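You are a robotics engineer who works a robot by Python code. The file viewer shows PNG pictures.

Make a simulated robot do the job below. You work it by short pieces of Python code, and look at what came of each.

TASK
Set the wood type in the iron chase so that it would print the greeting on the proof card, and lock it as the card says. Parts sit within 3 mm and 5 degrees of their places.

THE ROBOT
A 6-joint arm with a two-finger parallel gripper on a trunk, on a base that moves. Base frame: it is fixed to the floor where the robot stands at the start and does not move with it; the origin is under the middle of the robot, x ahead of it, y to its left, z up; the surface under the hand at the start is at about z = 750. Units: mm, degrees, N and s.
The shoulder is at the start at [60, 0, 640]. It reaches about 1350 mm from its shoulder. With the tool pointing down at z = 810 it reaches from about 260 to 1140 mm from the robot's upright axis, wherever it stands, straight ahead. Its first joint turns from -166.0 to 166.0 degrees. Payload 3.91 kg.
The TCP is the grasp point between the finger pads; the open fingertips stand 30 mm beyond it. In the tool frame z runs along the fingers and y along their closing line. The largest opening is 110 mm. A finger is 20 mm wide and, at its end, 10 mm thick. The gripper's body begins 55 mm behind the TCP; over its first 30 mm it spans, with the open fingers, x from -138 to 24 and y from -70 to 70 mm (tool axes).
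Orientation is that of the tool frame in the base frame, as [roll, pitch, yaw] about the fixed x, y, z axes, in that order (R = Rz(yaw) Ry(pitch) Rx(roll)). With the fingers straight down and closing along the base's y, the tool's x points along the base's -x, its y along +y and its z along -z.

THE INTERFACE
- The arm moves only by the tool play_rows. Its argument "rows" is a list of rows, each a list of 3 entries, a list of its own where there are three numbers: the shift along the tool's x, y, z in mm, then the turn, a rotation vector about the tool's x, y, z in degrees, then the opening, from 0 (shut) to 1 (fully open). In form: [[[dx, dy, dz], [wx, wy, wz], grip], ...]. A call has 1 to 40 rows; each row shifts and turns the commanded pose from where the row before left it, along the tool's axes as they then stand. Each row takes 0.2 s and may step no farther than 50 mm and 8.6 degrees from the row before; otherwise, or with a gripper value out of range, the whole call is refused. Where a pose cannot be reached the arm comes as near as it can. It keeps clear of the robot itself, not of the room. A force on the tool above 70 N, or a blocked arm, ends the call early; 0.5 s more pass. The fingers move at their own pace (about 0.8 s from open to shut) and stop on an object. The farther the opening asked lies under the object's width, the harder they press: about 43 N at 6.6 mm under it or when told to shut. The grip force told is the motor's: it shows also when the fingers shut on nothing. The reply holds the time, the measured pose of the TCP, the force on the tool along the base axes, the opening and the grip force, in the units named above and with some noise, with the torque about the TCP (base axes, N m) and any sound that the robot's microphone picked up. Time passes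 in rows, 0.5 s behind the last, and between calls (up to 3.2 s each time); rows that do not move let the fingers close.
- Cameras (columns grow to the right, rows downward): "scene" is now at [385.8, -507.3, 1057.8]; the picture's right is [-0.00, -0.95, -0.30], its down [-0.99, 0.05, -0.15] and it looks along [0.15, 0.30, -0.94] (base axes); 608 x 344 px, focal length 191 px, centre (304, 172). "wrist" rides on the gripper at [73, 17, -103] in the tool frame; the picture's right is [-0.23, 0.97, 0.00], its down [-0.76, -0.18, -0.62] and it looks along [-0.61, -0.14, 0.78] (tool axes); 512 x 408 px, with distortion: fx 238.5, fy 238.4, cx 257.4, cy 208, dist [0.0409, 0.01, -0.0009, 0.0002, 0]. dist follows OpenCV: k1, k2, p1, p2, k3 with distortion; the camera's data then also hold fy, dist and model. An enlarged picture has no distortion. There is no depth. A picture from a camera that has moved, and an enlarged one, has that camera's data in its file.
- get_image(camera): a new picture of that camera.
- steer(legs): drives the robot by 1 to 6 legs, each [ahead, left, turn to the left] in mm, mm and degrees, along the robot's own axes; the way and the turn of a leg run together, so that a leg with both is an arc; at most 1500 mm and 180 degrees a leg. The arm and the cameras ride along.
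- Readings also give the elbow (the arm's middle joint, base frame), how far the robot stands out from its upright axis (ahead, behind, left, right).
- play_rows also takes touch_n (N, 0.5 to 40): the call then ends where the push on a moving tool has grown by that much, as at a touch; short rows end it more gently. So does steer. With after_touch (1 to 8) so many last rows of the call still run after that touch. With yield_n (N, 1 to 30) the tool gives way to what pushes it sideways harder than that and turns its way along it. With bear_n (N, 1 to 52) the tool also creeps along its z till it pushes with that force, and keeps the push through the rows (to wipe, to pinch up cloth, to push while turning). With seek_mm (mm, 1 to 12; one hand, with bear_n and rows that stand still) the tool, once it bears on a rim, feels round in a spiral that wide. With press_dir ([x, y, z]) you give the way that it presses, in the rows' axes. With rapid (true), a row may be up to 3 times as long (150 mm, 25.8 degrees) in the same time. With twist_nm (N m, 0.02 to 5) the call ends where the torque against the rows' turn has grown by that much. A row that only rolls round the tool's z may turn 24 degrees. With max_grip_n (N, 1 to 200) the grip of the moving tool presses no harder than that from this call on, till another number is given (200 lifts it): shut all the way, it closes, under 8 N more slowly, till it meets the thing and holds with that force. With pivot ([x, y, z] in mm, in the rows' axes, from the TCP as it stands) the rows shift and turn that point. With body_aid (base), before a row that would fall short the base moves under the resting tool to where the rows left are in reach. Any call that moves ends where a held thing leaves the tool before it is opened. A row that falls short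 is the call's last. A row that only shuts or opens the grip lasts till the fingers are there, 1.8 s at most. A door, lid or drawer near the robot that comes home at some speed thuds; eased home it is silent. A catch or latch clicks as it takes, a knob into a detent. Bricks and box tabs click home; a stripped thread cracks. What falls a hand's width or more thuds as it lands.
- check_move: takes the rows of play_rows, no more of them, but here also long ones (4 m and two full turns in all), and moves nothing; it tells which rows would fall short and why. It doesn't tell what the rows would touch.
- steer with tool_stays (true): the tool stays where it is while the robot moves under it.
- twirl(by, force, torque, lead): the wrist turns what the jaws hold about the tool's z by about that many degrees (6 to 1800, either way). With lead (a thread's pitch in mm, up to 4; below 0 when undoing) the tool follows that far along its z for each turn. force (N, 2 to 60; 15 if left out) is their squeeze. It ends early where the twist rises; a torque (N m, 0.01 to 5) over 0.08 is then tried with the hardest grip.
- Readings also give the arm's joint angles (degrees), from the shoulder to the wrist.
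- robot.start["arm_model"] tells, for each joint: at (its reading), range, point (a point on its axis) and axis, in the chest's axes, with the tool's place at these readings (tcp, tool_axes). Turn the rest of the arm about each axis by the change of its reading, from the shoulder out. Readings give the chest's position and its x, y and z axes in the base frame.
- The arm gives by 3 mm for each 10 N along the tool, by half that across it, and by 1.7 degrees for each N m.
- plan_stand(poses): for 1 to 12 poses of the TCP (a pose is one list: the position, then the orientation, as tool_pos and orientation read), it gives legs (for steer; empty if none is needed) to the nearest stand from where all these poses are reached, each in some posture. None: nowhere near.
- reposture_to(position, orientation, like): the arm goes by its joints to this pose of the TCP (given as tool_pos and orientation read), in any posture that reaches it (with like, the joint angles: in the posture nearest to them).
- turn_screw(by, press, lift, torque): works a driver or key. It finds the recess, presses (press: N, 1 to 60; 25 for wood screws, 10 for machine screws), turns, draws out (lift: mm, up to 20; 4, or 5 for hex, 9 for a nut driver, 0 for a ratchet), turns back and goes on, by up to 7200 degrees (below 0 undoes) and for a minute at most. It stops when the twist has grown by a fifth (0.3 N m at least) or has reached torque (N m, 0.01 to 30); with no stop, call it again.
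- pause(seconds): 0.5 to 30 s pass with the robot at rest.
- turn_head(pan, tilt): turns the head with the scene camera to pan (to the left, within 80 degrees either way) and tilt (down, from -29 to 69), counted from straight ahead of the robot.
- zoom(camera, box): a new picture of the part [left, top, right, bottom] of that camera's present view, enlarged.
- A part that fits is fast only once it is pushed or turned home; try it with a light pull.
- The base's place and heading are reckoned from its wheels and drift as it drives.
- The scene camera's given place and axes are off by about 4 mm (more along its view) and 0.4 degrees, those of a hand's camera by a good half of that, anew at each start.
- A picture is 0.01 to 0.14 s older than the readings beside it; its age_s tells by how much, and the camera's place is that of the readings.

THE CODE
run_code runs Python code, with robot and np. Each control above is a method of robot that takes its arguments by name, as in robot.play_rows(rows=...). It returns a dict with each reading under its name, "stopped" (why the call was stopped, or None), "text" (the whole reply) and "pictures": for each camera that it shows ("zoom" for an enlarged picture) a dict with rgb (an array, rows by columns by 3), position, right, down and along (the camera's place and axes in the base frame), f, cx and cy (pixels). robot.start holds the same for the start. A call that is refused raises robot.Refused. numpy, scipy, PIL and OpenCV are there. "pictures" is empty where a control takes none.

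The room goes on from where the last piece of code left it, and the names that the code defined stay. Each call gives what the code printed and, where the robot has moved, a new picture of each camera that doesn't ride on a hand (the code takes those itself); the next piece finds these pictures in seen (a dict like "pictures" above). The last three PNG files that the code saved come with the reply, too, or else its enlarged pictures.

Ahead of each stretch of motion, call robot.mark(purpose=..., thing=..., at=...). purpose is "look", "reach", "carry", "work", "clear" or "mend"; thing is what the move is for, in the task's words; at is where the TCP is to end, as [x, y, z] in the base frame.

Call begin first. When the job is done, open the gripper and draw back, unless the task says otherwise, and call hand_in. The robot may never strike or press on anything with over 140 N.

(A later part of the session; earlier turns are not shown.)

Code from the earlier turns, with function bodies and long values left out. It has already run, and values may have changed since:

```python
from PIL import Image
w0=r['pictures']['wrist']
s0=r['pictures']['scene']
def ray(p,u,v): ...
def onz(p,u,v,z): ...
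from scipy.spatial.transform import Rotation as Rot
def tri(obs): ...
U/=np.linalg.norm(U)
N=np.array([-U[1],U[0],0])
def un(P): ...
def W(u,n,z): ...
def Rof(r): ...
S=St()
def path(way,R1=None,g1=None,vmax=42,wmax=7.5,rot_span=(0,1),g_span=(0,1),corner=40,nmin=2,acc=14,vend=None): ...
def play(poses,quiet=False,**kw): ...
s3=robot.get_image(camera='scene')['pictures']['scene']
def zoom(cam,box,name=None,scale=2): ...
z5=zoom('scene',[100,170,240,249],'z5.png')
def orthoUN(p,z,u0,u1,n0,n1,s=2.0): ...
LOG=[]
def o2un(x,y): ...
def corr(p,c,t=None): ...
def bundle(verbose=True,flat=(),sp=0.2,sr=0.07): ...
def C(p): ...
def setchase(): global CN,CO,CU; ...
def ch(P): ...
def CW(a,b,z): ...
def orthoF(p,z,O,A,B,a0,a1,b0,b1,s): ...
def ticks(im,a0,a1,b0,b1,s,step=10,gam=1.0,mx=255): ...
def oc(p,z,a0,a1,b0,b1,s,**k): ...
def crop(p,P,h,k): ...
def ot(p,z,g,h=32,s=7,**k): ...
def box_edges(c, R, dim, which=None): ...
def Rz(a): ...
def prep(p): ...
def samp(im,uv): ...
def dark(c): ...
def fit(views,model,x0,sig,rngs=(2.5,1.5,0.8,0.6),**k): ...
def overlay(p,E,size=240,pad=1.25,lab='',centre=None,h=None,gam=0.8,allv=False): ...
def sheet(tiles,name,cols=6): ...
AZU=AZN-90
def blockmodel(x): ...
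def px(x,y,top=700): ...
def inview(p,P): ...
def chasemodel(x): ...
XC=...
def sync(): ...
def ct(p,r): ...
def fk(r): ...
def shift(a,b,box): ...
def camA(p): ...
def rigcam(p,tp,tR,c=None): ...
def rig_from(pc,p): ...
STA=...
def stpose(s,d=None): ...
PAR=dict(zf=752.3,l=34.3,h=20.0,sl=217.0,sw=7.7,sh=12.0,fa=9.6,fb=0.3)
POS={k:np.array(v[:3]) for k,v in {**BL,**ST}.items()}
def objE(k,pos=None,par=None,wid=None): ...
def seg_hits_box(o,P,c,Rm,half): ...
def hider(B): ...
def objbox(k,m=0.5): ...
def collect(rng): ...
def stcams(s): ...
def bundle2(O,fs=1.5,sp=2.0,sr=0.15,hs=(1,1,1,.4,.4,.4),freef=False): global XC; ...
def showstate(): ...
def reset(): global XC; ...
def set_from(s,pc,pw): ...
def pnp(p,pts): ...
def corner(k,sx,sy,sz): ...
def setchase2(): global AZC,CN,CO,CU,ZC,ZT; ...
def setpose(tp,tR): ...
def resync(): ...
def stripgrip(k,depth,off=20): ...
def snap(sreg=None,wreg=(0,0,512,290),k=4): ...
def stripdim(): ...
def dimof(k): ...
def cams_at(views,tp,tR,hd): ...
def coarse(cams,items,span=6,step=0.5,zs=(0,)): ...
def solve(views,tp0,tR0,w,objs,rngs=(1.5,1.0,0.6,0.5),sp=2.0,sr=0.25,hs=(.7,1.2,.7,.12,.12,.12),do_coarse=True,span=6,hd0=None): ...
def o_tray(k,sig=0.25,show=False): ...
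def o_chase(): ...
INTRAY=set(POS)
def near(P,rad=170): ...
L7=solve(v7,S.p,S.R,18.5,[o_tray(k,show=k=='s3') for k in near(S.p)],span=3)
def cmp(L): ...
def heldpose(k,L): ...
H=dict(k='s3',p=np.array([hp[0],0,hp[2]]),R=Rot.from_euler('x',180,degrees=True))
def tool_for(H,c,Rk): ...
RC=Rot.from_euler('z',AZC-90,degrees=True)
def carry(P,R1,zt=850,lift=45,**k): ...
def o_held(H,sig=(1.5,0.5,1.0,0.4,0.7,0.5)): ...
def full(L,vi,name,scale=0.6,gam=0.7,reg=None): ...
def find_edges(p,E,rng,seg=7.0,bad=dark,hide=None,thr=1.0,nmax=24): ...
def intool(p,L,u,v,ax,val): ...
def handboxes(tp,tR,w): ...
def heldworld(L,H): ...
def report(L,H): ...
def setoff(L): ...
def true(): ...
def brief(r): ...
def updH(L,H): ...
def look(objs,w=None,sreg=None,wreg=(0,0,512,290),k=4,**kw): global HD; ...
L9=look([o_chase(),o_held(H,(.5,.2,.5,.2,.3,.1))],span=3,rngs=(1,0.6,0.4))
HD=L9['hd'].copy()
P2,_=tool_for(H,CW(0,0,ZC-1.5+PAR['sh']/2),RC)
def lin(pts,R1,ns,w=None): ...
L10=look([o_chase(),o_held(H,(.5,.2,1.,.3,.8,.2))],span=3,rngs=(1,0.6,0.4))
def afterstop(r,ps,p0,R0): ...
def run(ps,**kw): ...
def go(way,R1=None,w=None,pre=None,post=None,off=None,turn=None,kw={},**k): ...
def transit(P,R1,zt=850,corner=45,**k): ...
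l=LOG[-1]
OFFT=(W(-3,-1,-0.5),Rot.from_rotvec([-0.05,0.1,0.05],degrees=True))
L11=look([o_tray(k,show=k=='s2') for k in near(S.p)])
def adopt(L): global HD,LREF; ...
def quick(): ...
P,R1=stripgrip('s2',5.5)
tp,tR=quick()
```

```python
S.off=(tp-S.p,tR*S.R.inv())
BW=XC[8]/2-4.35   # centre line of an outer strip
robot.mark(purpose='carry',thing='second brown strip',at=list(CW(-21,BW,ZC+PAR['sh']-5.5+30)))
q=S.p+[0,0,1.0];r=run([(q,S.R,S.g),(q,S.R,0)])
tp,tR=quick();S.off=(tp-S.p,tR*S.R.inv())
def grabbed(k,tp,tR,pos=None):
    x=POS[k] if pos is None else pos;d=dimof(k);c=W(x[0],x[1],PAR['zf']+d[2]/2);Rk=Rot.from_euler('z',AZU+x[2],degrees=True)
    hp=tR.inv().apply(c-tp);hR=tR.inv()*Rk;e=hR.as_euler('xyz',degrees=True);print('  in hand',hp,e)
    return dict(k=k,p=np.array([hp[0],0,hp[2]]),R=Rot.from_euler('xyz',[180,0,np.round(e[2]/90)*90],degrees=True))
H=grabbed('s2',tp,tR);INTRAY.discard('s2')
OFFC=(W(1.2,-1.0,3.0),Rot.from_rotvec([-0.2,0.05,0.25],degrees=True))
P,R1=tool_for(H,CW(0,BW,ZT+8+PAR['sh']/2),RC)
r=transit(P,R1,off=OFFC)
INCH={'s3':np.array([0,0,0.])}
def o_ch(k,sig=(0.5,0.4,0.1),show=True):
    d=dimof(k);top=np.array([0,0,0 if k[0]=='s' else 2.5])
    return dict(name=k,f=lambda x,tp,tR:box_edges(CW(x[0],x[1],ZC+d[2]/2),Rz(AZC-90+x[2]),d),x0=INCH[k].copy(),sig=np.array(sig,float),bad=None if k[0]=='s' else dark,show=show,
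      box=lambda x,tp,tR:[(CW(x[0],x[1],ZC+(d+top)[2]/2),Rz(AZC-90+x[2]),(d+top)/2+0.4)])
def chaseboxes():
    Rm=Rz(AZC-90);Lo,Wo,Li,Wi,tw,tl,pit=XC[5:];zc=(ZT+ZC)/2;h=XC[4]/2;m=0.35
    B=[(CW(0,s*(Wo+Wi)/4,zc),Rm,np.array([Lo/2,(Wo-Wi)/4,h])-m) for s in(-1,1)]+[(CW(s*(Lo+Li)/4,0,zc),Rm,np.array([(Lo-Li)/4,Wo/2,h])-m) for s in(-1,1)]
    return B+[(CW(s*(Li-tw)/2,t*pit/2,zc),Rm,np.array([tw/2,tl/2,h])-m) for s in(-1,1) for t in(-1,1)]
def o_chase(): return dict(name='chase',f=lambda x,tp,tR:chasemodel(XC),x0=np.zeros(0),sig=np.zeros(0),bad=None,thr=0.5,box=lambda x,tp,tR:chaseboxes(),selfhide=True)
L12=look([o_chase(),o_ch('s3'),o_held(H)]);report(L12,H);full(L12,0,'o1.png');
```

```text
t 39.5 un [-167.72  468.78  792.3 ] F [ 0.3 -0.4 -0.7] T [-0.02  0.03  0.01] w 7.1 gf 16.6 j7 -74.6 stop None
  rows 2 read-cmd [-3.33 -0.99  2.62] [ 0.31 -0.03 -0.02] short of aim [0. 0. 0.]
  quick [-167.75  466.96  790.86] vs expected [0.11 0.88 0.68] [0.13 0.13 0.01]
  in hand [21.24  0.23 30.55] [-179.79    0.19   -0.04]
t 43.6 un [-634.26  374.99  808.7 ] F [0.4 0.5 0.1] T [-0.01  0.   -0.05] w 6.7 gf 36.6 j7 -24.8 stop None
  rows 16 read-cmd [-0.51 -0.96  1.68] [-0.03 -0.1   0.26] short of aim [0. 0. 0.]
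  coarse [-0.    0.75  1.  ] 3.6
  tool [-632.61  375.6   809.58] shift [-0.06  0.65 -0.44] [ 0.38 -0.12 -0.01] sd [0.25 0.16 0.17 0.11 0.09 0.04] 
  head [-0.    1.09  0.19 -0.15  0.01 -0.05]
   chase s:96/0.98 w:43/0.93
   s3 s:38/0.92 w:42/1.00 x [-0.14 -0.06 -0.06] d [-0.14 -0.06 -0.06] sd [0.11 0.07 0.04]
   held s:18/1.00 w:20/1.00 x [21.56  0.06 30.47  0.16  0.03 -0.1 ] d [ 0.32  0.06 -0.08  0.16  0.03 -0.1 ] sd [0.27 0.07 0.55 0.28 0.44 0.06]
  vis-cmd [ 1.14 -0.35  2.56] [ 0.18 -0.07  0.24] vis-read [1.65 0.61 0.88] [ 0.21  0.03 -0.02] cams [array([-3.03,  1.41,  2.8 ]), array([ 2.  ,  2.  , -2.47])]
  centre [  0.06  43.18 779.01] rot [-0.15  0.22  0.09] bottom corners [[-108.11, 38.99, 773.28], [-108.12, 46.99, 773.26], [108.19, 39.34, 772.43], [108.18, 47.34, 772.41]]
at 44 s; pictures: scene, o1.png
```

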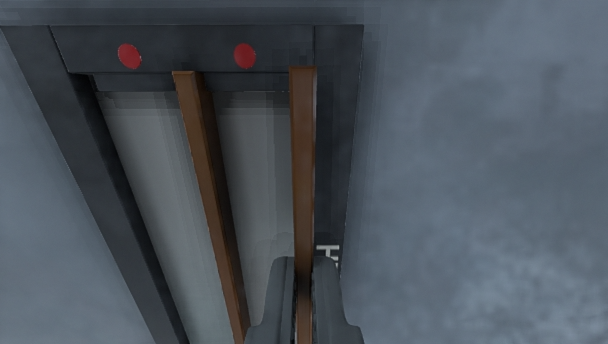

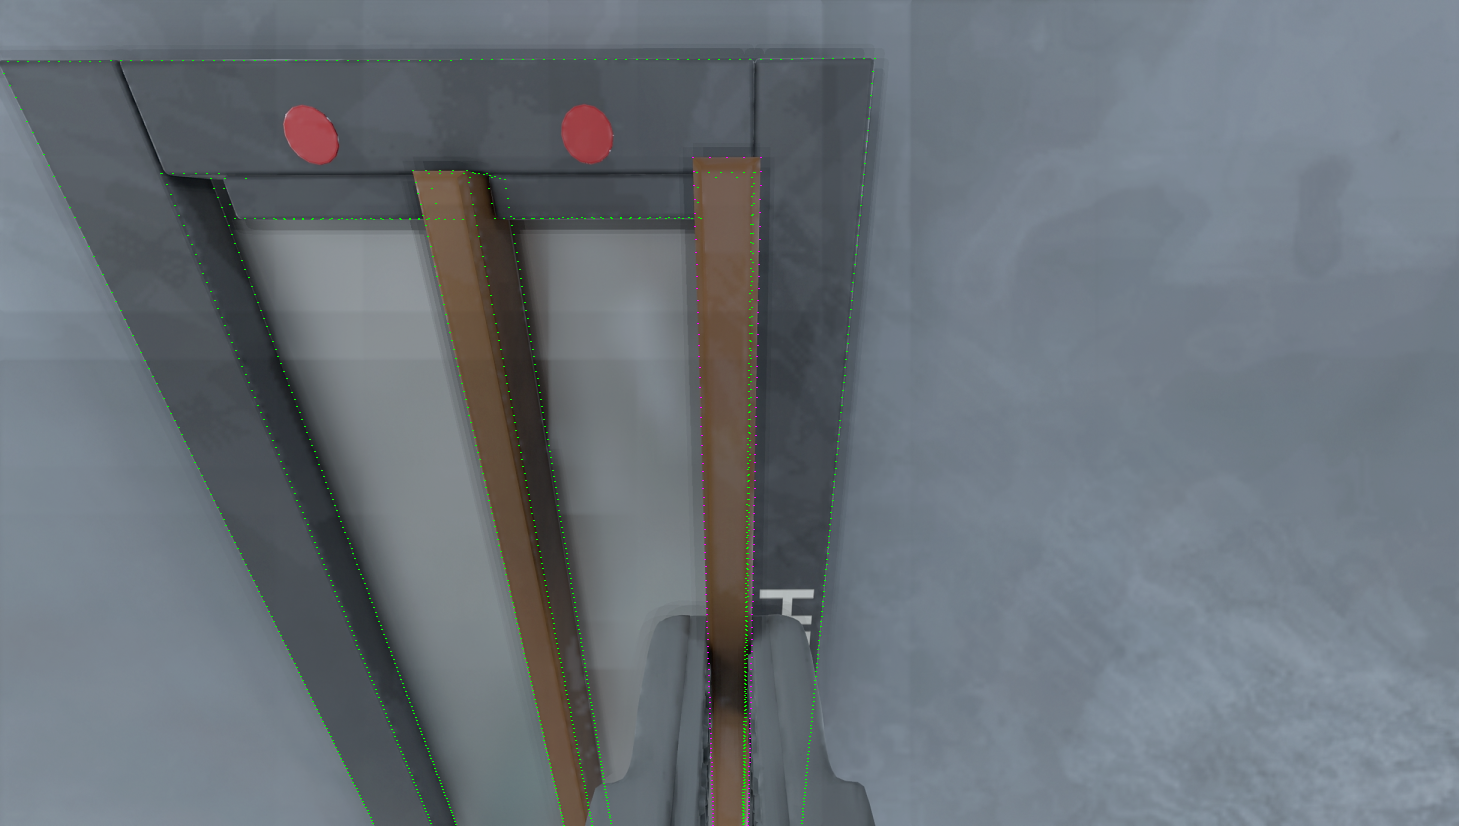

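```python
adopt(L12);updH(L12,H);INCH['s3']=L12['X']['s3']
def heldnow(tp,tR,H):
    c=tp+tR.apply(H['p']);Rk=tR*H['R'];d=dimof(H['k'])
    print('  held centre',ch(c),'rot',(RC.inv()*Rk).as_rotvec(degrees=True),'bottom above floor',np.array([ (c+Rk.apply(d/2*[sx,sy,-1]))[2]-ZC for sx in(-1,1) for sy in(-1,1)]));return c,Rk
P,R1=tool_for(H,CW(0,42.5,ZT+2+PAR['sh']/2),RC);P2,_=tool_for(H,CW(0,42.5,ZC-1.5+PAR['sh']/2),RC)
r=run(lin([P,P2],R1,[2,5]),touch_n=5)
tp,tR=quick();heldnow(tp,tR,H);print('fingertips above frame',tp[2]-30-ZT)
z=zoom('scene',[152,20,456,192],'z1.png')
```

```text
t 45.3 un [-636.25  375.94  800.  ] F [ 0.6 -1.6 -0.1] T [-0.05 -0.01 -0.06] w 6.7 gf 37.0 j7 -24.8 stop stopped in row 6: the force on the tool changed by as much as was asked; the commanded pose now lies on the row's line, as far along as the tool got
   ! stopped in row 6: the force on the tool changed by as much as was asked; the commanded pose now lies on the row's line, as far along as the tool got
  rows 7 read-cmd [-2.24  0.69  0.  ] [ 0.34 -0.08  0.25] short of aim [0.   0.   9.44]
  quick [-633.3   376.05  801.32] vs expected [-0.44  1.15 -1.24] [ 0.29 -0.09  0.02]
  held centre [ -0.66  43.48 770.77] rot [-0.23  0.19  0.02] bottom above floor [7.   6.97 6.29 6.26]
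fingertips above frame 6.02073245712495
at 45 s; pictures: scene, z1.png
```

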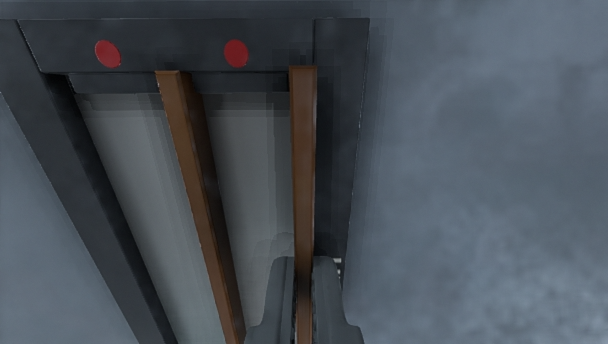

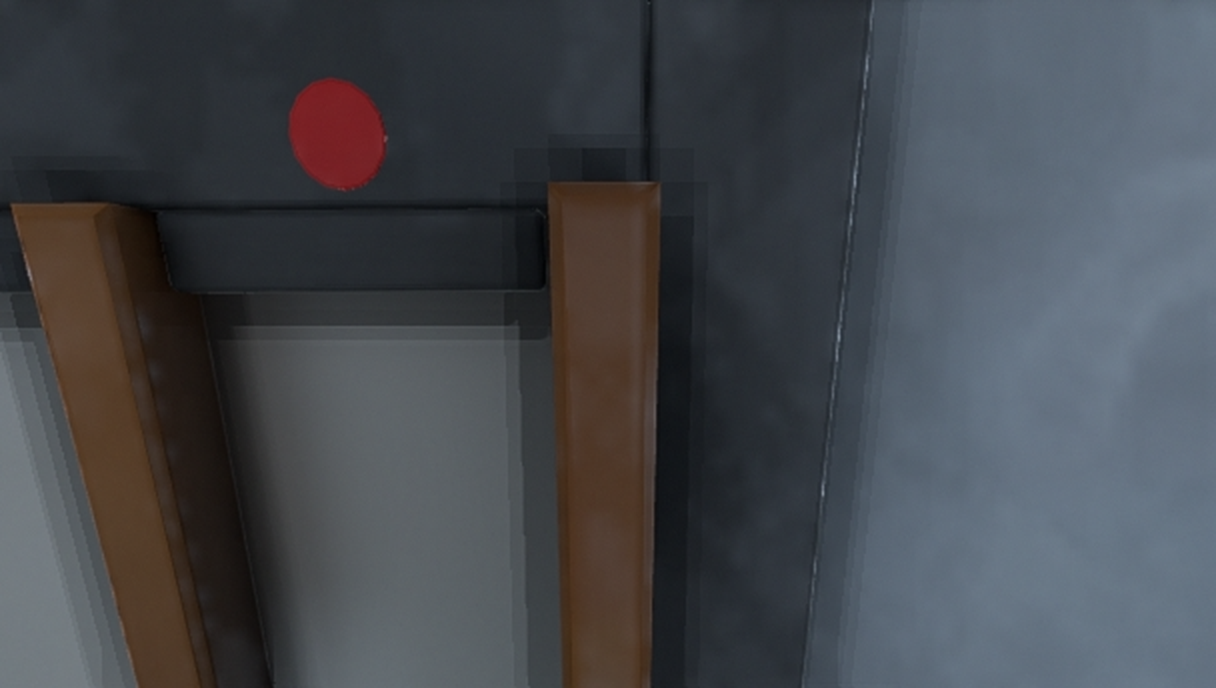

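```python
S.off=(tp-S.p,tR*S.R.inv())
P,R1=tool_for(H,CW(0,42.55,ZT+0.5+PAR['sh']/2),RC)
r=run(lin([P],R1,[2]));tp,tR=quick();heldnow(tp,tR,H)
r=robot.pause(seconds=0.7);S.last=r;brief(r);tp,tR=quick();heldnow(tp,tR,H)
```

```text
t 46.0 un [-634.82  374.16  801.1 ] F [-0.2 -0.1  0.5] T [-0.01 -0.03  0.01] w 6.7 gf 36.8 j7 -24.3 stop None
  rows 2 read-cmd [-1.26  0.01 -0.03] [-0.06  0.2   0.27] short of aim [0. 0. 0.]
  quick [-633.34  375.35  802.04] vs expected [-0.48  0.4  -0.41] [-0.33  0.25  0.01]
  held centre [ -0.33  43.01 771.69] rot [ 0.21 -0.35  0.01] bottom above floor [6.88 6.91 8.2  8.23]
t 46.7 un [-634.78  374.02  801.1 ] F [-0.3 -0.6 -0.5] T [0.02 0.01 0.01] w 6.7 gf 36.8 j7 -24.2 stop None
   ! mean force: [0.09, 0.11, 0.26]
  quick [-633.38  375.28  802.05] vs expected [-0.52  0.33 -0.4 ] [-0.36  0.24  0.02]
  held centre [ -0.36  42.96 771.71] rot [ 0.25 -0.36  0.02] bottom above floor [6.87 6.91 8.23 8.26]
at 47 s; pictures: scene
```

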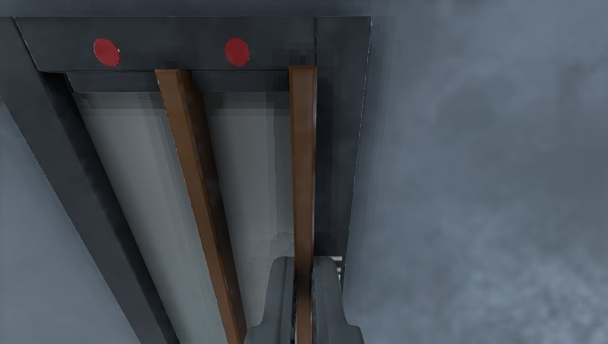

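```python
S.off=(tp-S.p,S.off[1])
c,Rk=heldnow(tp,tR,H);d=CW(0.05,42.45,0)-c;d[2]=0
r=run(lin([tp+d+[0,0,-0.2],tp+d+[0,0,-10]],None,[1,5]),touch_n=4)
tp,tR=quick();heldnow(tp,tR,H);print('fingertips above frame',tp[2]-30-ZT)
z=zoom('scene',[152,20,456,192],'z1.png')
```

```text
held centre [ -0.36  42.96 771.71] rot [ 0.25 -0.36  0.02] bottom above floor [6.87 6.91 8.23 8.26]
t 48.1 un [-634.34  373.56  799.  ] F [ 0.3  1.8 -0.2] T [ 0.1  -0.07 -0.02] w 6.7 gf 36.7 j7 -24.0 stop stopped in row 5: the force on the tool changed by as much as was asked; the commanded pose now lies on the row's line, as far along as the tool got
   ! stopped in row 5: the force on the tool changed by as much as was asked; the commanded pose now lies on the row's line, as far along as the tool got
  rows 6 read-cmd [-1.14 -0.03  0.  ] [-0.16  0.16  0.17] short of aim [0.   0.   7.87]
  quick [-633.18  374.27  799.97] vs expected [-0.15 -0.46  0.04] [-0.48  0.28 -0.04]
  held centre [ -0.01  42.   769.65] rot [ 0.34 -0.44 -0.04] bottom above floor [4.65 4.7  6.32 6.37]
fingertips above frame 4.666933735710018
at 48 s; pictures: scene, z1.png
```

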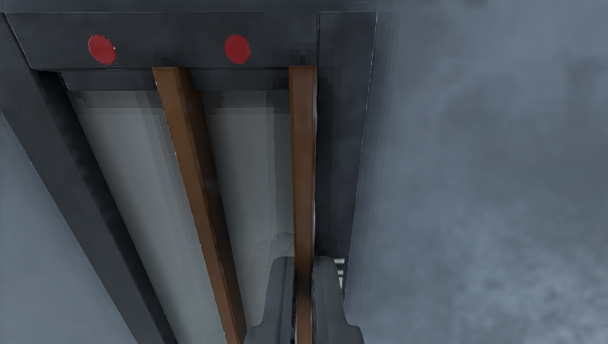

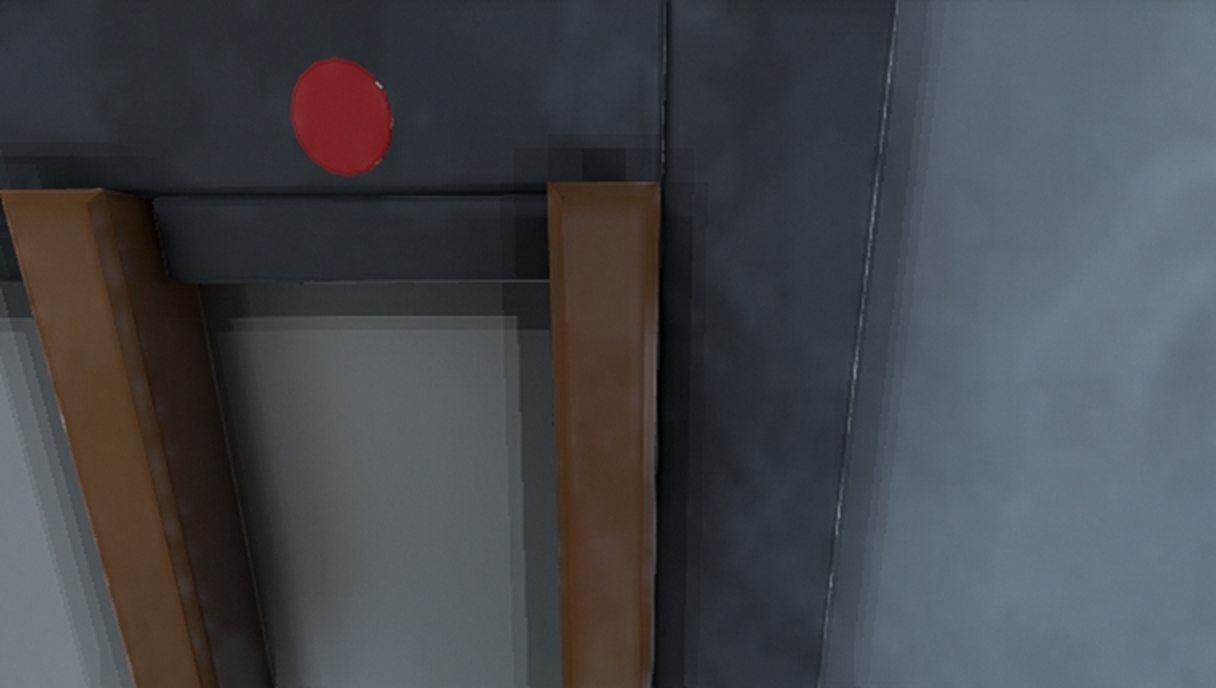

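```python
S.off=(tp-S.p,S.off[1])
d=0.5*CN
r=run(lin([tp+d+[0,0,-1],tp+d+[0,0,-6.5]],None,[1,3]),touch_n=9)
tp,tR=quick();heldnow(tp,tR,H);print('fingertips above frame',tp[2]-30-ZT)
z=zoom('scene',[152,20,456,192],'z1.png')
```

```text
t 49.1 un [-634.24  373.96  793.7 ] F [ 0.8 -0.1  0.4] T [ 0.    0.   -0.04] w 6.7 gf 37.0 j7 -24.2 stop None
  rows 4 read-cmd [-1.09 -0.13  1.2 ] [-0.16  0.16  0.27] short of aim [0. 0. 0.]
  quick [-632.62  374.57  795.49] vs expected [ 0.51 -0.19  2.02] [-0.39  0.26  0.03]
  held centre [  0.48  42.35 765.15] rot [ 0.26 -0.38  0.03] bottom above floor [0.27 0.31 1.72 1.76]
fingertips above frame 0.1893778355372433
at 49 s; pictures: scene, z1.png
```

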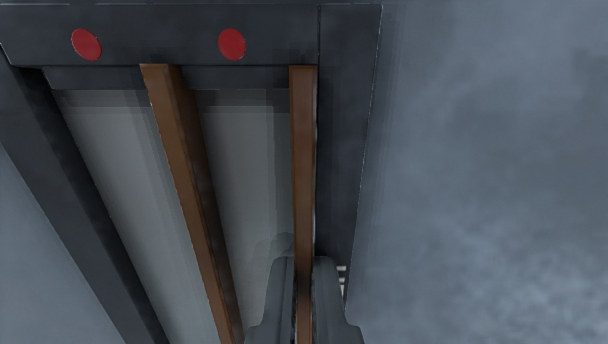

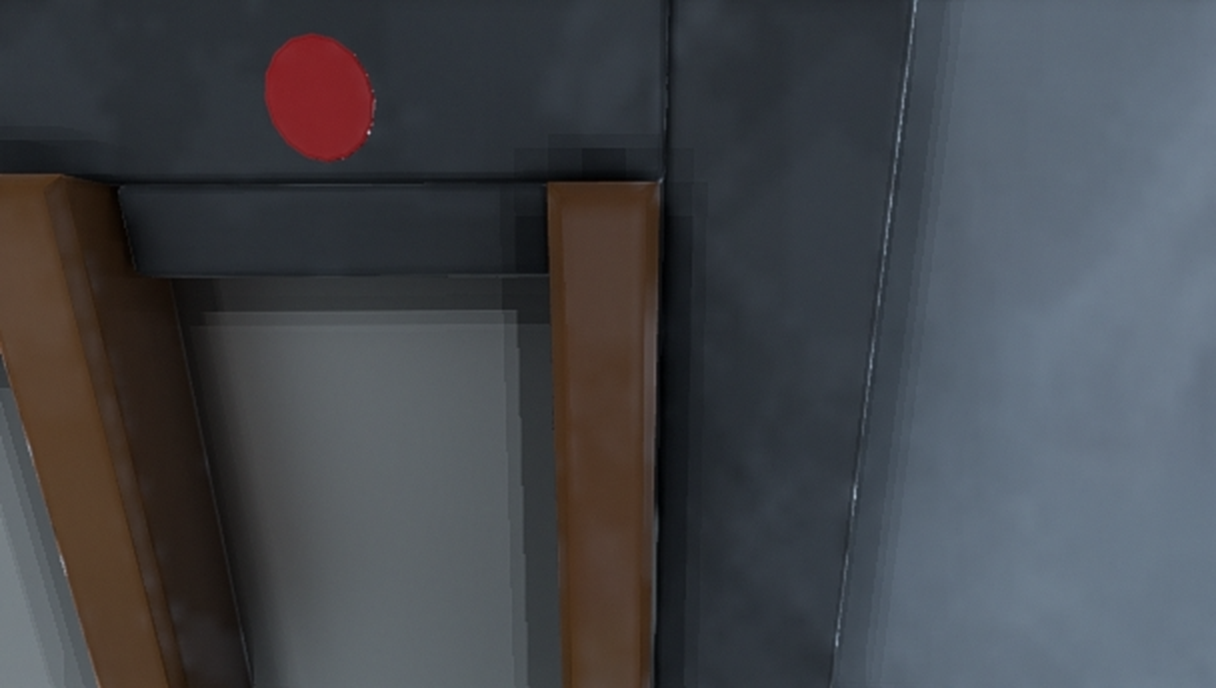

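```python
S.off=(tp-S.p,S.off[1])
robot.mark(purpose='clear',thing='second brown strip',at=list(tp+[0,0,40]))
q=S.p+0.9*CN;r=run([(q,S.R,0),(q,S.R,0),(q,S.R,16/110)]);quick()
INCH['s2']=np.array([0.2,42.9,0])
OFFT=(W(-2.7,-2.5,1.5),Rot.from_rotvec([0.1,0.0,0.0],degrees=True))
P,R1=stripgrip('s1',5.5,off=14)
robot.mark(purpose='reach',thing='third brown strip',at=list(P))
r=transit(P+[0,0,22],R1,off=OFFT)
L13=look([o_tray(k,show=k=='s1') for k in near(S.p)]);full(L13,0,'o1.png');
```

```text
t 50.0 un [-633.69  374.58  794.9 ] F [-0.6 -2.   3.8] T [-0.07  0.02  0.05] w 15.6 gf 0.0 j7 -24.0 stop None
   ! mean force: [-1.34, 2.65, 5.06]
  rows 3 read-cmd [-0.63 -0.41  2.4 ] [-0.12  0.07 -0.13] short of aim [0. 0. 0.]
  quick [-632.67  375.44  795.41] vs expected [-0.15 -0.02 -0.08] [-0.24  0.17 -0.36]
t 54.0 un [-274.43  562.82  811.1 ] F [-0.1 -0.5 -0.6] T [ 0.02 -0.05  0.02] w 15.9 gf 0.1 j7 -66.7 stop None
  rows 14 read-cmd [-2.66 -1.66 -0.31] [0.1  0.   0.04] short of aim [0. 0. 0.]
  coarse [-1.5  -0.75 -2.  ] 4.8
  tool [-275.41  561.19  810.22] shift [-0.93 -0.79 -2.69] [0.08 0.1  0.01] sd [0.14 0.12 0.12 0.06 0.09 0.05] 
  head [-0.71  0.96  0.17 -0.04  0.03  0.08]
   Y1 s:23/0.91 w:22/1.00
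   P1 s:6/1.00 w:9/1.00
   E s:4/1.00
   H1 s:16/1.00
   N s:26/0.92 w:6/1.00
   A1 s:23/0.96 w:33/0.97
   I s:9/0.89
   P2 s:1/1.00
   H2 s:26/1.00 w:24/1.00
   s1 s:28/0.96 w:34/1.00 x [-260.48  561.6    -1.01] d [-0.   -0.14 -0.01] sd [0.25 0.1  0.05]
  vis-cmd [-3.63 -3.29 -1.19] [0.18 0.1  0.01] vis-read [-0.98 -1.63 -0.88] [ 0.08  0.1  -0.03] cams [array([-6.75, -1.37,  0.23]), array([-1.14, -0.46, -5.29])]
at 54 s; pictures: scene, o1.png
```

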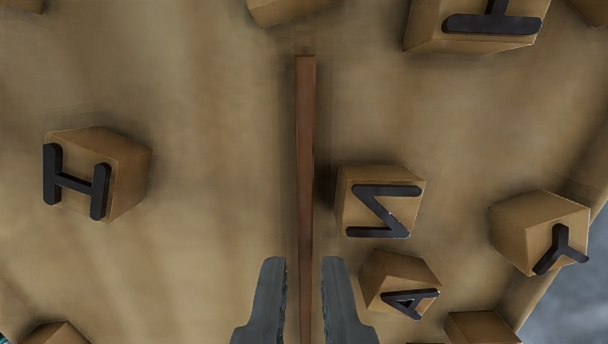

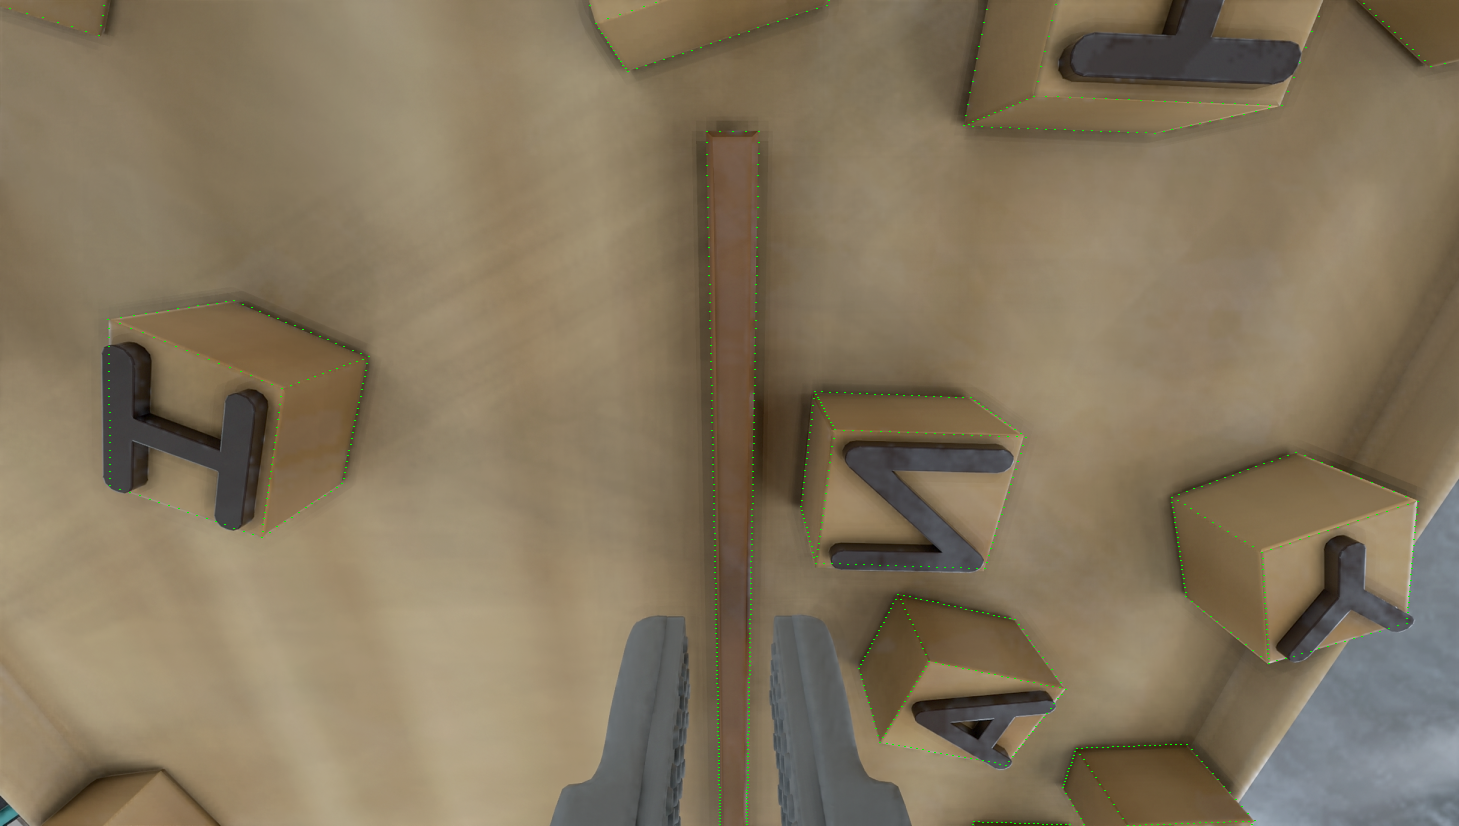

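```python
adopt(L13);POS['s1']=L13['X']['s1']
P,R1=stripgrip('s1',5.0,off=14)
r=go([P],R1,nmin=4);tp,tR=quick();dep=PAR['zf']+PAR['sh']+30-tp[2];print('depth',dep)
robot.mark(purpose='carry',thing='third brown strip',at=list(CW(-14,-BW,ZC+PAR['sh']-5.5+30)))
if 4.3<dep<6.8: r=run([(S.p,S.R,0)])
else: q=S.p+[0,0,dep-5.5];r=run([(q,S.R,S.g),(q,S.R,0)])
tp,tR=quick();S.off=(tp-S.p,tR*S.R.inv())
H=grabbed('s1',tp,tR);INTRAY.discard('s1')
OFFC=(W(1.0,-0.5,2.7),Rot.from_rotvec([0,0,0.25],degrees=True))
P,R1=tool_for(H,CW(0,-42.6,ZT+6+PAR['sh']/2),RC)
r=transit(P,R1,off=OFFC)
L14=look([o_chase(),o_ch('s3'),o_ch('s2'),o_held(H)]);report(L14,H);full(L14,0,'o1.png');
```

```text
t 55.1 un [-272.51  564.51  791.7 ] F [-0.3  0.3 -0.1] T [-0.02  0.    0.  ] w 15.9 gf 0.0 j7 -66.9 stop None
  rows 4 read-cmd [-1.66 -0.62 -0.9 ] [0.27 0.15 0.06] short of aim [0. 0. 0.]
  quick [-273.45  562.28  791.72] vs expected [1.03 0.43 0.32] [0.11 0.13 0.02]
depth 4.6834129433325415
t 56.1 un [-271.71  564.31  792.1 ] F [-0.3 -0.1 -0.7] T [0.   0.01 0.  ] w 6.9 gf 30.7 j7 -66.9 stop None
   ! mean force: [0.17, 0.04, 0.29]
  rows 1 read-cmd [-0.86 -0.82 -0.5 ] [-0.09 -0.03  0.06] short of aim [0. 0. 0.]
  quick [-273.1   562.83  791.67] vs expected [1.38 0.99 0.27] [-0.14  0.04  0.02]
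  in hand [12.58  1.07 31.45] [179.89  -0.1    0.02]
t 60.5 un [-634.44  290.67  805.3 ] F [ 0.   1.1 -0.3] T [-0.01  0.03 -0.01] w 6.9 gf 30.5 j7 -17.8 stop None
  rows 16 read-cmd [-0.48  1.02 -0.92] [ 0.04 -0.09 -0.04] short of aim [0. 0. 0.]
  coarse [ 0.75  0.75 -2.  ] 3.9
  tool [-632.14  290.45  806.45] shift [ 0.82  1.31 -2.47] [ 0.19 -0.03 -0.11] sd [0.57 0.25 0.21 0.11 0.09 0.05] 
  head [-0.83  0.98  0.14 -0.05  0.08  0.09]
   chase s:43/0.98 w:33/1.00
   s3 s:44/0.93 w:33/1.00 x [-0.33  0.21 -0.07] d [-0.19  0.27 -0.01] sd [0.11 0.07 0.04]
   s2 s:47/1.00 w:47/0.96 x [ 0.34 43.3  -0.03] d [ 0.14  0.4  -0.03] sd [0.11 0.06 0.04]
   held s:20/1.00 w:21/1.00 x [13.46  0.15 29.39  0.1  -0.83 -0.04] d [ 0.88  0.15 -2.06  0.1  -0.83 -0.04] sd [0.63 0.06 0.52 0.28 0.43 0.06]
  vis-cmd [1.82 0.81 0.23] [ 0.19 -0.03  0.14] vis-read [ 2.3  -0.22  1.15] [0.15 0.06 0.18] cams [array([-2.95,  1.91,  3.4 ]), array([ 1.95,  2.5 , -0.94])]
  centre [  1.5  -41.47 777.03] rot [-0.06  0.93 -0.07] bottom corners [[-106.74, -45.34, 772.63], [-106.73, -37.34, 772.62], [109.53, -45.61, 769.12], [109.54, -37.61, 769.11]]
at 60 s; pictures: scene, o1.png
```

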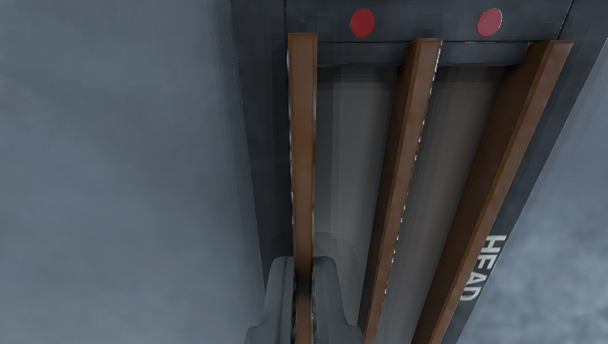

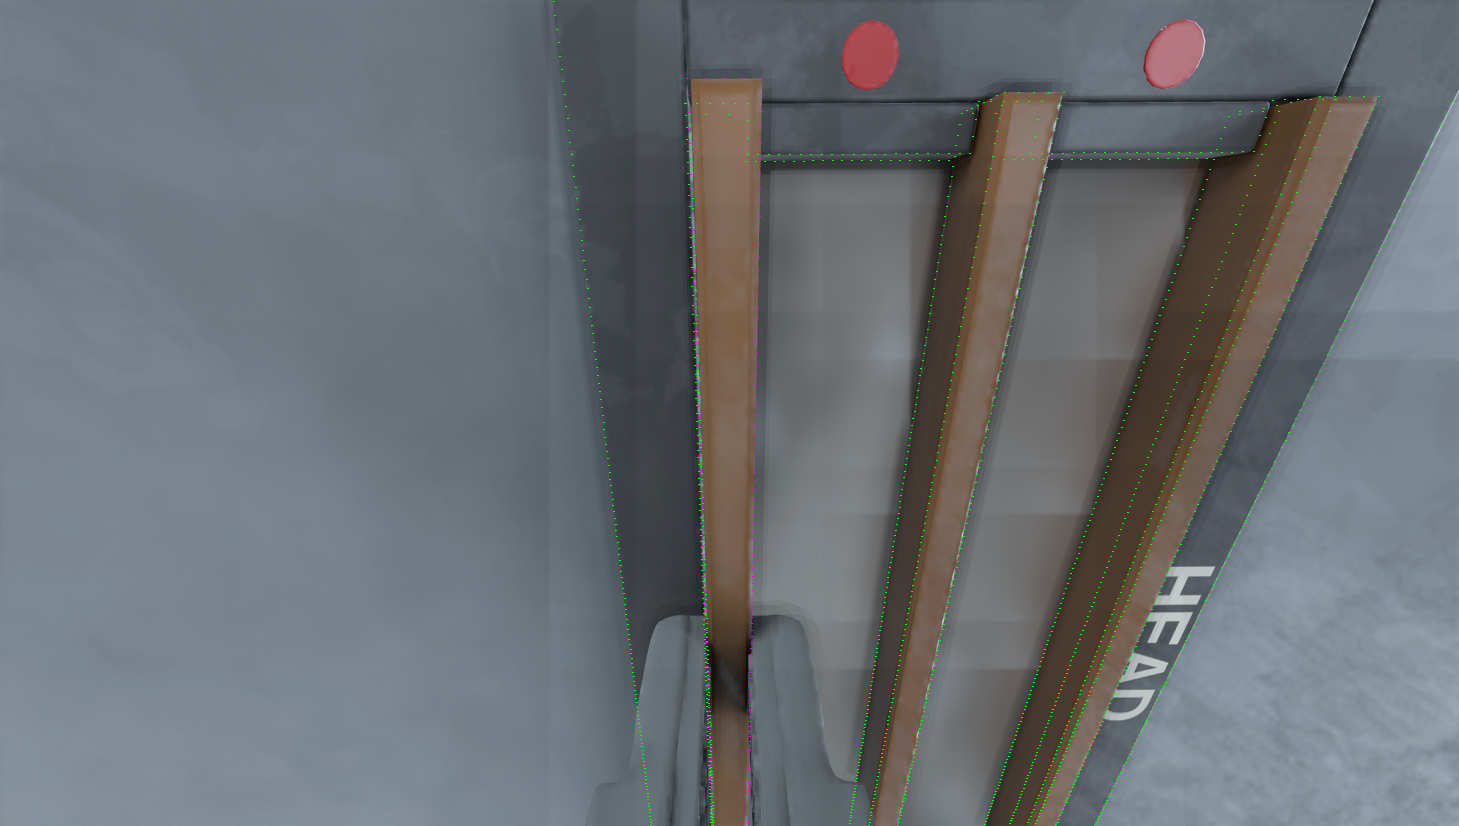

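```python
L14=solve(L14['views'],L14['tp'],L14['tR'],7,[o_chase(),o_ch('s3'),o_ch('s2'),o_held(H,(1,.3,.25,.2,.15,.2))],do_coarse=False,rngs=(0.6,0.4));report(L14,H)
adopt(L14);updH(L14,H);INCH['s3']=L14['X']['s3'];INCH['s2']=L14['X']['s2']
def track():
    tp,tR=quick();S.off=(tp-S.p,tR*S.R.inv());return tp,tR
tgt=(0.0,-42.6)
P,R1=tool_for(H,CW(*tgt,ZT+1.5+PAR['sh']/2),RC)
r=run(lin([P],R1,[3]));tp,tR=track();c,Rk=heldnow(tp,tR,H)
d=CW(*tgt,0)-c;d[2]=0;print('left to correct',ch(CO+d)[:2])
```

```text
tool [-632.12  290.34  806.3 ] shift [ 0.03 -0.11 -0.15] [-0.07 -0.09  0.04] sd [0.52 0.23 0.21 0.1  0.08 0.05] 
  head [-0.8   0.99  0.13 -0.06  0.07  0.08]
   chase s:47/1.00 w:29/1.00
   s3 s:46/0.89 w:33/1.00 x [-0.32  0.13 -0.06] d [-0.18  0.19  0.  ] sd [0.11 0.07 0.04]
   s2 s:33/1.00 w:49/0.94 x [ 0.28 43.24 -0.02] d [ 0.08  0.34 -0.02] sd [0.15 0.06 0.04]
   held s:18/0.83 w:19/1.00 x [12.77 -0.   31.26 -0.   -0.05 -0.04] d [ 0.19 -0.   -0.2  -0.   -0.05 -0.04] sd [0.57 0.05 0.23 0.18 0.14 0.05]
  centre [  0.82 -41.37 775.01] rot [-0.07  0.2  -0.03] bottom corners [[-107.35, -45.32, 769.23], [-107.35, -37.32, 769.22], [108.95, -45.43, 768.46], [108.95, -37.43, 768.45]]
t 61.1 un [-635.67  290.08  804.6 ] F [-0.3 -0.5  0.5] T [-0.02 -0.01 -0.02] w 6.9 gf 30.1 j7 -17.8 stop None
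  rows 3 read-cmd [-0.64  1.6   0.46] [ 0.14 -0.16 -0.07] short of aim [0. 0. 0.]
  quick [-632.91  290.55  805.92] vs expected [0.27 1.38 1.71] [ 0.13 -0.15 -0.02]
  held centre [  0.02 -41.24 774.63] rot [-0.06  0.19 -0.02] bottom above floor [10.85 10.85 10.14 10.13]
left to correct [-0.02 -1.36]
at 61 s; pictures: scene
```

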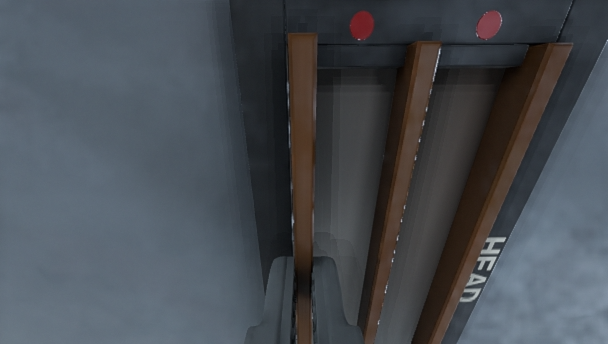

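```python
r=run(lin([tp+d+[0,0,-1.5],tp+d+[0,0,-11.5]],None,[2,5]),touch_n=6)
tp,tR=track();c,Rk=heldnow(tp,tR,H);print('fingertips above frame',tp[2]-30-ZT)
z=zoom('scene',[152,0,456,172],'z1.png')
```

```text
t 62.8 un [-636.78  286.93  801.2 ] F [-1.2  0.5  1.3] T [ 0.02 -0.01 -0.01] w 6.9 gf 31.7 j7 -17.5 stop stopped in row 6: the force on the tool changed by as much as was asked; the commanded pose now lies on the row's line, as far along as the tool got
   ! stopped in row 6: the force on the tool changed by as much as was asked; the commanded pose now lies on the row's line, as far along as the tool got
  rows 7 read-cmd [-1.59 -0.2   0.  ] [ 0.05 -0.2  -0.07] short of aim [0.   0.   8.56]
  quick [-633.96  287.73  802.92] vs expected [-0.89 -1.48 -0.06] [-0.01 -0.    0.  ]
  held centre [ -0.73 -44.15 771.64] rot [-0.05  0.19 -0.02] bottom above floor [7.85 7.85 7.14 7.14]
fingertips above frame 7.619510823090877
at 63 s; pictures: scene, z1.png
```

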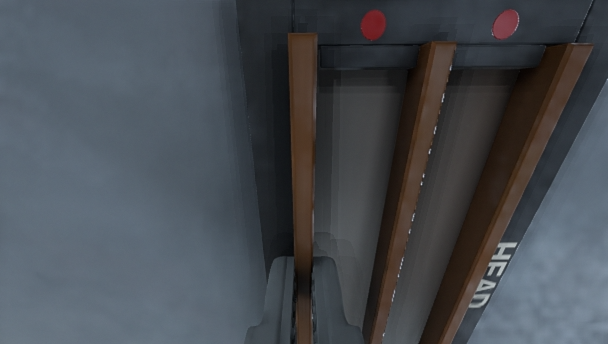

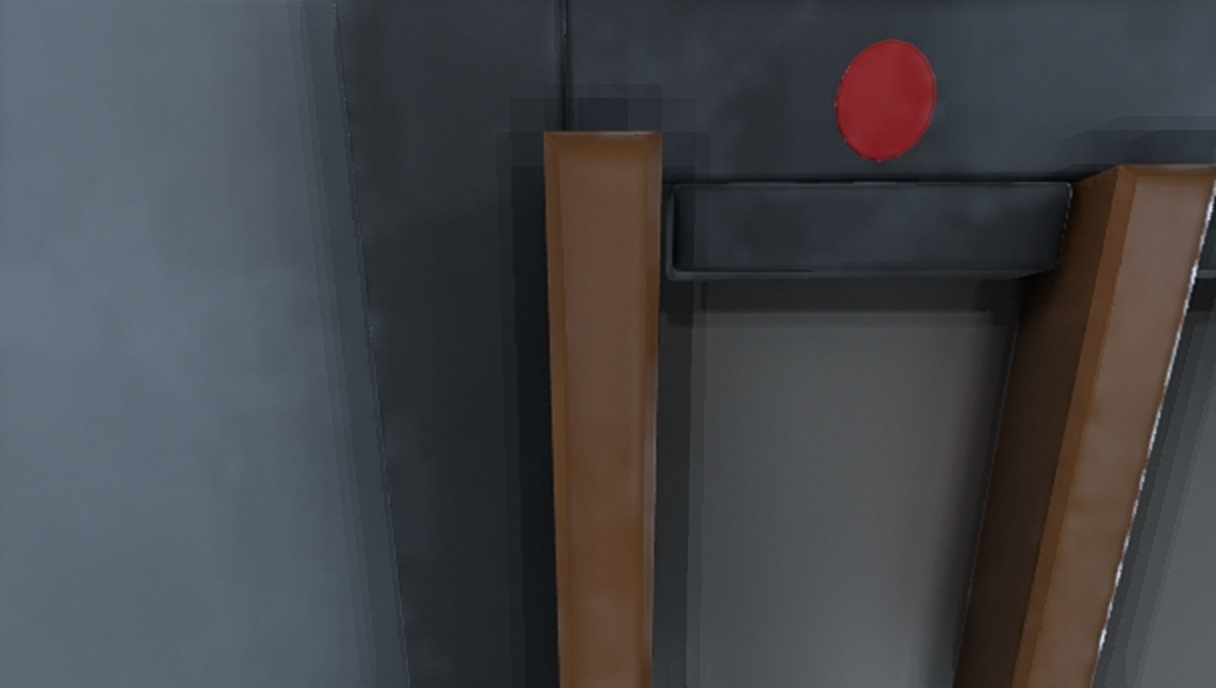

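```python
d=0.7*CU+1.4*CN
r=run(lin([tp+d+[0,0,-0.6]],None,[4]),touch_n=8)
tp,tR=track();c,Rk=heldnow(tp,tR,H);print('fingertips above frame',tp[2]-30-ZT)
```

```text
t 64.0 un [-637.1   288.23  799.9 ] F [ 1.2 -1.  -0.4] T [0.02 0.01 0.04] w 6.9 gf 30.9 j7 -17.6 stop None
  rows 4 read-cmd [-2.76 -0.22 -0.7 ] [ 0.14 -0.16 -0.07] short of aim [0. 0. 0.]
  quick [-633.27  288.82  802.4 ] vs expected [-0.15 -0.23  0.08] [ 0.02 -0.01 -0.  ]
  held centre [ -0.16 -43.   771.12] rot [-0.07  0.2  -0.02] bottom above floor [7.36 7.35 6.6  6.59]
fingertips above frame 7.10272680774051
at 64 s; pictures: scene
```

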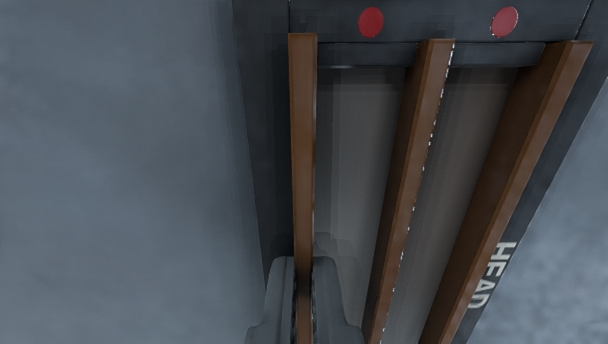

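```python
d=0.15*CU+0.25*CN
r=run(lin([tp+d+[0,0,-2],tp+d+[0,0,-7.3]],None,[2,3]),touch_n=9)
tp,tR=track();c,Rk=heldnow(tp,tR,H);print('fingertips above frame',tp[2]-30-ZT)
```

```text
t 65.5 un [-634.77  288.35  793.5 ] F [-0.3 -1.4  2.8] T [-0.09  0.    0.03] w 6.9 gf 31.0 j7 -17.8 stop None
  rows 5 read-cmd [-0.61 -0.33  0.2 ] [ 0.14 -0.16 -0.07] short of aim [0. 0. 0.]
  quick [-633.07  289.82  795.9 ] vs expected [0.03 0.77 0.8 ] [0.08 0.03 0.02]
  held centre [ -0.07 -42.03 764.61] rot [-0.16  0.2   0.  ] bottom above floor [0.86 0.84 0.11 0.09]
fingertips above frame 0.6015871059505571
at 66 s; pictures: scene
```

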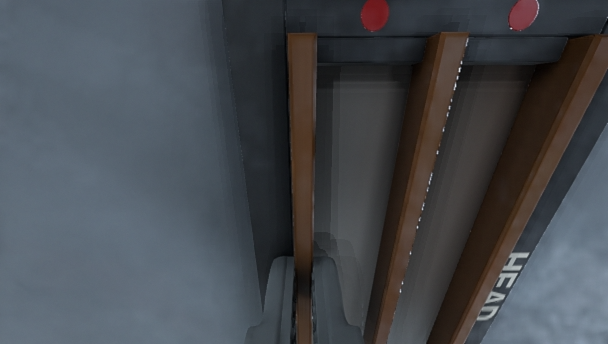

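```python
robot.mark(purpose='clear',thing='third brown strip',at=list(tp+[0,0,40]))
q=S.p-1.3*CN+[0,0,0.3];r=run([(q,S.R,0),(q,S.R,0),(q,S.R,16/110)]);tp,tR=track();heldnow(tp,tR,H)
INCH['s1']=np.array([0,-43.0,0])
print('pot base',[un(onz(z5,u/2,v/2,752)).round() for u,v in[(352,70),(400,88),(470,55),(520,0)]],[un(onz(s0,u/2,v/2,752)).round() for u,v in[(637,2),(690,22),(745,3)]])
def rayun(p,u,v,n=None,uu=None):
    d=ray(p,u/2,v/2);o=p['position'];t=(n-o@N)/(d@N) if n is not None else (uu-o@U)/(d@U);return un(o+t*d).round()
for nm,(u,v) in dict(potbase=(312,335),pottopL=(205,325),pottopR=(250,268),potc=(226,297),leaf1=(175,318),leaf2=(150,305),leaf3=(210,258),stem=(100,255),stem2=(0,205),leaf4=(110,290)).items(): print(nm,rayun(s3,u,v,n=800),rayun(s3,u,v,uu=-400))
print('card',[rayun(s3,u,v,uu=73) for u,v in[(303,259),(476,463)]],[rayun(s3,u,v,n=503) for u,v in[(476,463),(835,440)]],tri([(s3,303/2,259/2),(w0,89,209)]),un(tri([(s3,303/2,259/2),(w0,89,209)])[0]))
c4,cw4=stcams(STA['4']);c5,cw5=stcams(STA['5']);c6,cw6=stcams(STA['6'])
Image.fromarray(np.hstack([ticks(orthoUN(p,765,-450,-370,340,480,5),-450,-370,340,480,5) for p in(c4,c5,cw5)])).save('o1.png')
Image.fromarray(np.vstack([ticks(orthoUN(p,765,-300,-20,335,385,5),-300,-20,335,385,5) for p in(c4,c6,cw6,L7['cams'][0])])).save('o2.png')
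```

```text
t 66.3 un [-634.61  287.81  793.5 ] F [0.2 1.2 3.9] T [-0.01 -0.03  0.03] w 15.9 gf 0.0 j7 -17.7 stop None
   ! mean force: [0.73, -1.01, 3.41]
  rows 3 read-cmd [-0.3   0.42 -0.1 ] [ 0.14 -0.16 -0.07] short of aim [0. 0. 0.]
  quick [-632.87  289.31  795.87] vs expected [ 0.34  0.79 -0.33] [-0.05  0.03  0.01]
  held centre [  0.21 -42.49 764.59] rot [-0.12  0.15  0.02] bottom above floor [0.74 0.73 0.18 0.16]
pot base [array([-533.,  769.,  752.]), array([-480.,  750.,  752.]), array([-428.,  758.,  752.]), array([-402.,  783.,  752.])] [array([-470.,  749.,  752.]), array([-412.,  774.,  752.]), array([-393.,  817.,  752.])]
potbase [-435.  800.  754.] [-400.  785.  770.]
pottopL [-585.  800.  873.] [-400.  735.  923.]
pottopR [-273.  800.  941.] [-400.  864.  903.]
potc [-414.  800.  911.] [-400.  794.  915.]
leaf1 [-601.  800.  912.] [-400.  730.  959.]
leaf2 [-577.  800.  955.] [-400.  737.  989.]
leaf3 [-299.  800.  980.] [-400.  849.  956.]
stem [-440.  800. 1053.] [-400.  784. 1057.]
stem2 [-404.  800. 1146.] [-400.  798. 1146.]
leaf4 [-569.  800. 1007.] [-400.  740. 1031.]
card [array([  73.,  656., 1012.]), array([ 73., 507., 754.])] [array([ 95., 503., 777.]), array([488., 503., 758.])] (array([ 244.13, -614.85, 1014.34]), [array([-0.7, -1.4]), array([ 4.2, -3.8])]) [  73.75  657.42 1014.34]
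at 66 s; pictures: scene, o1.png, o2.png
```

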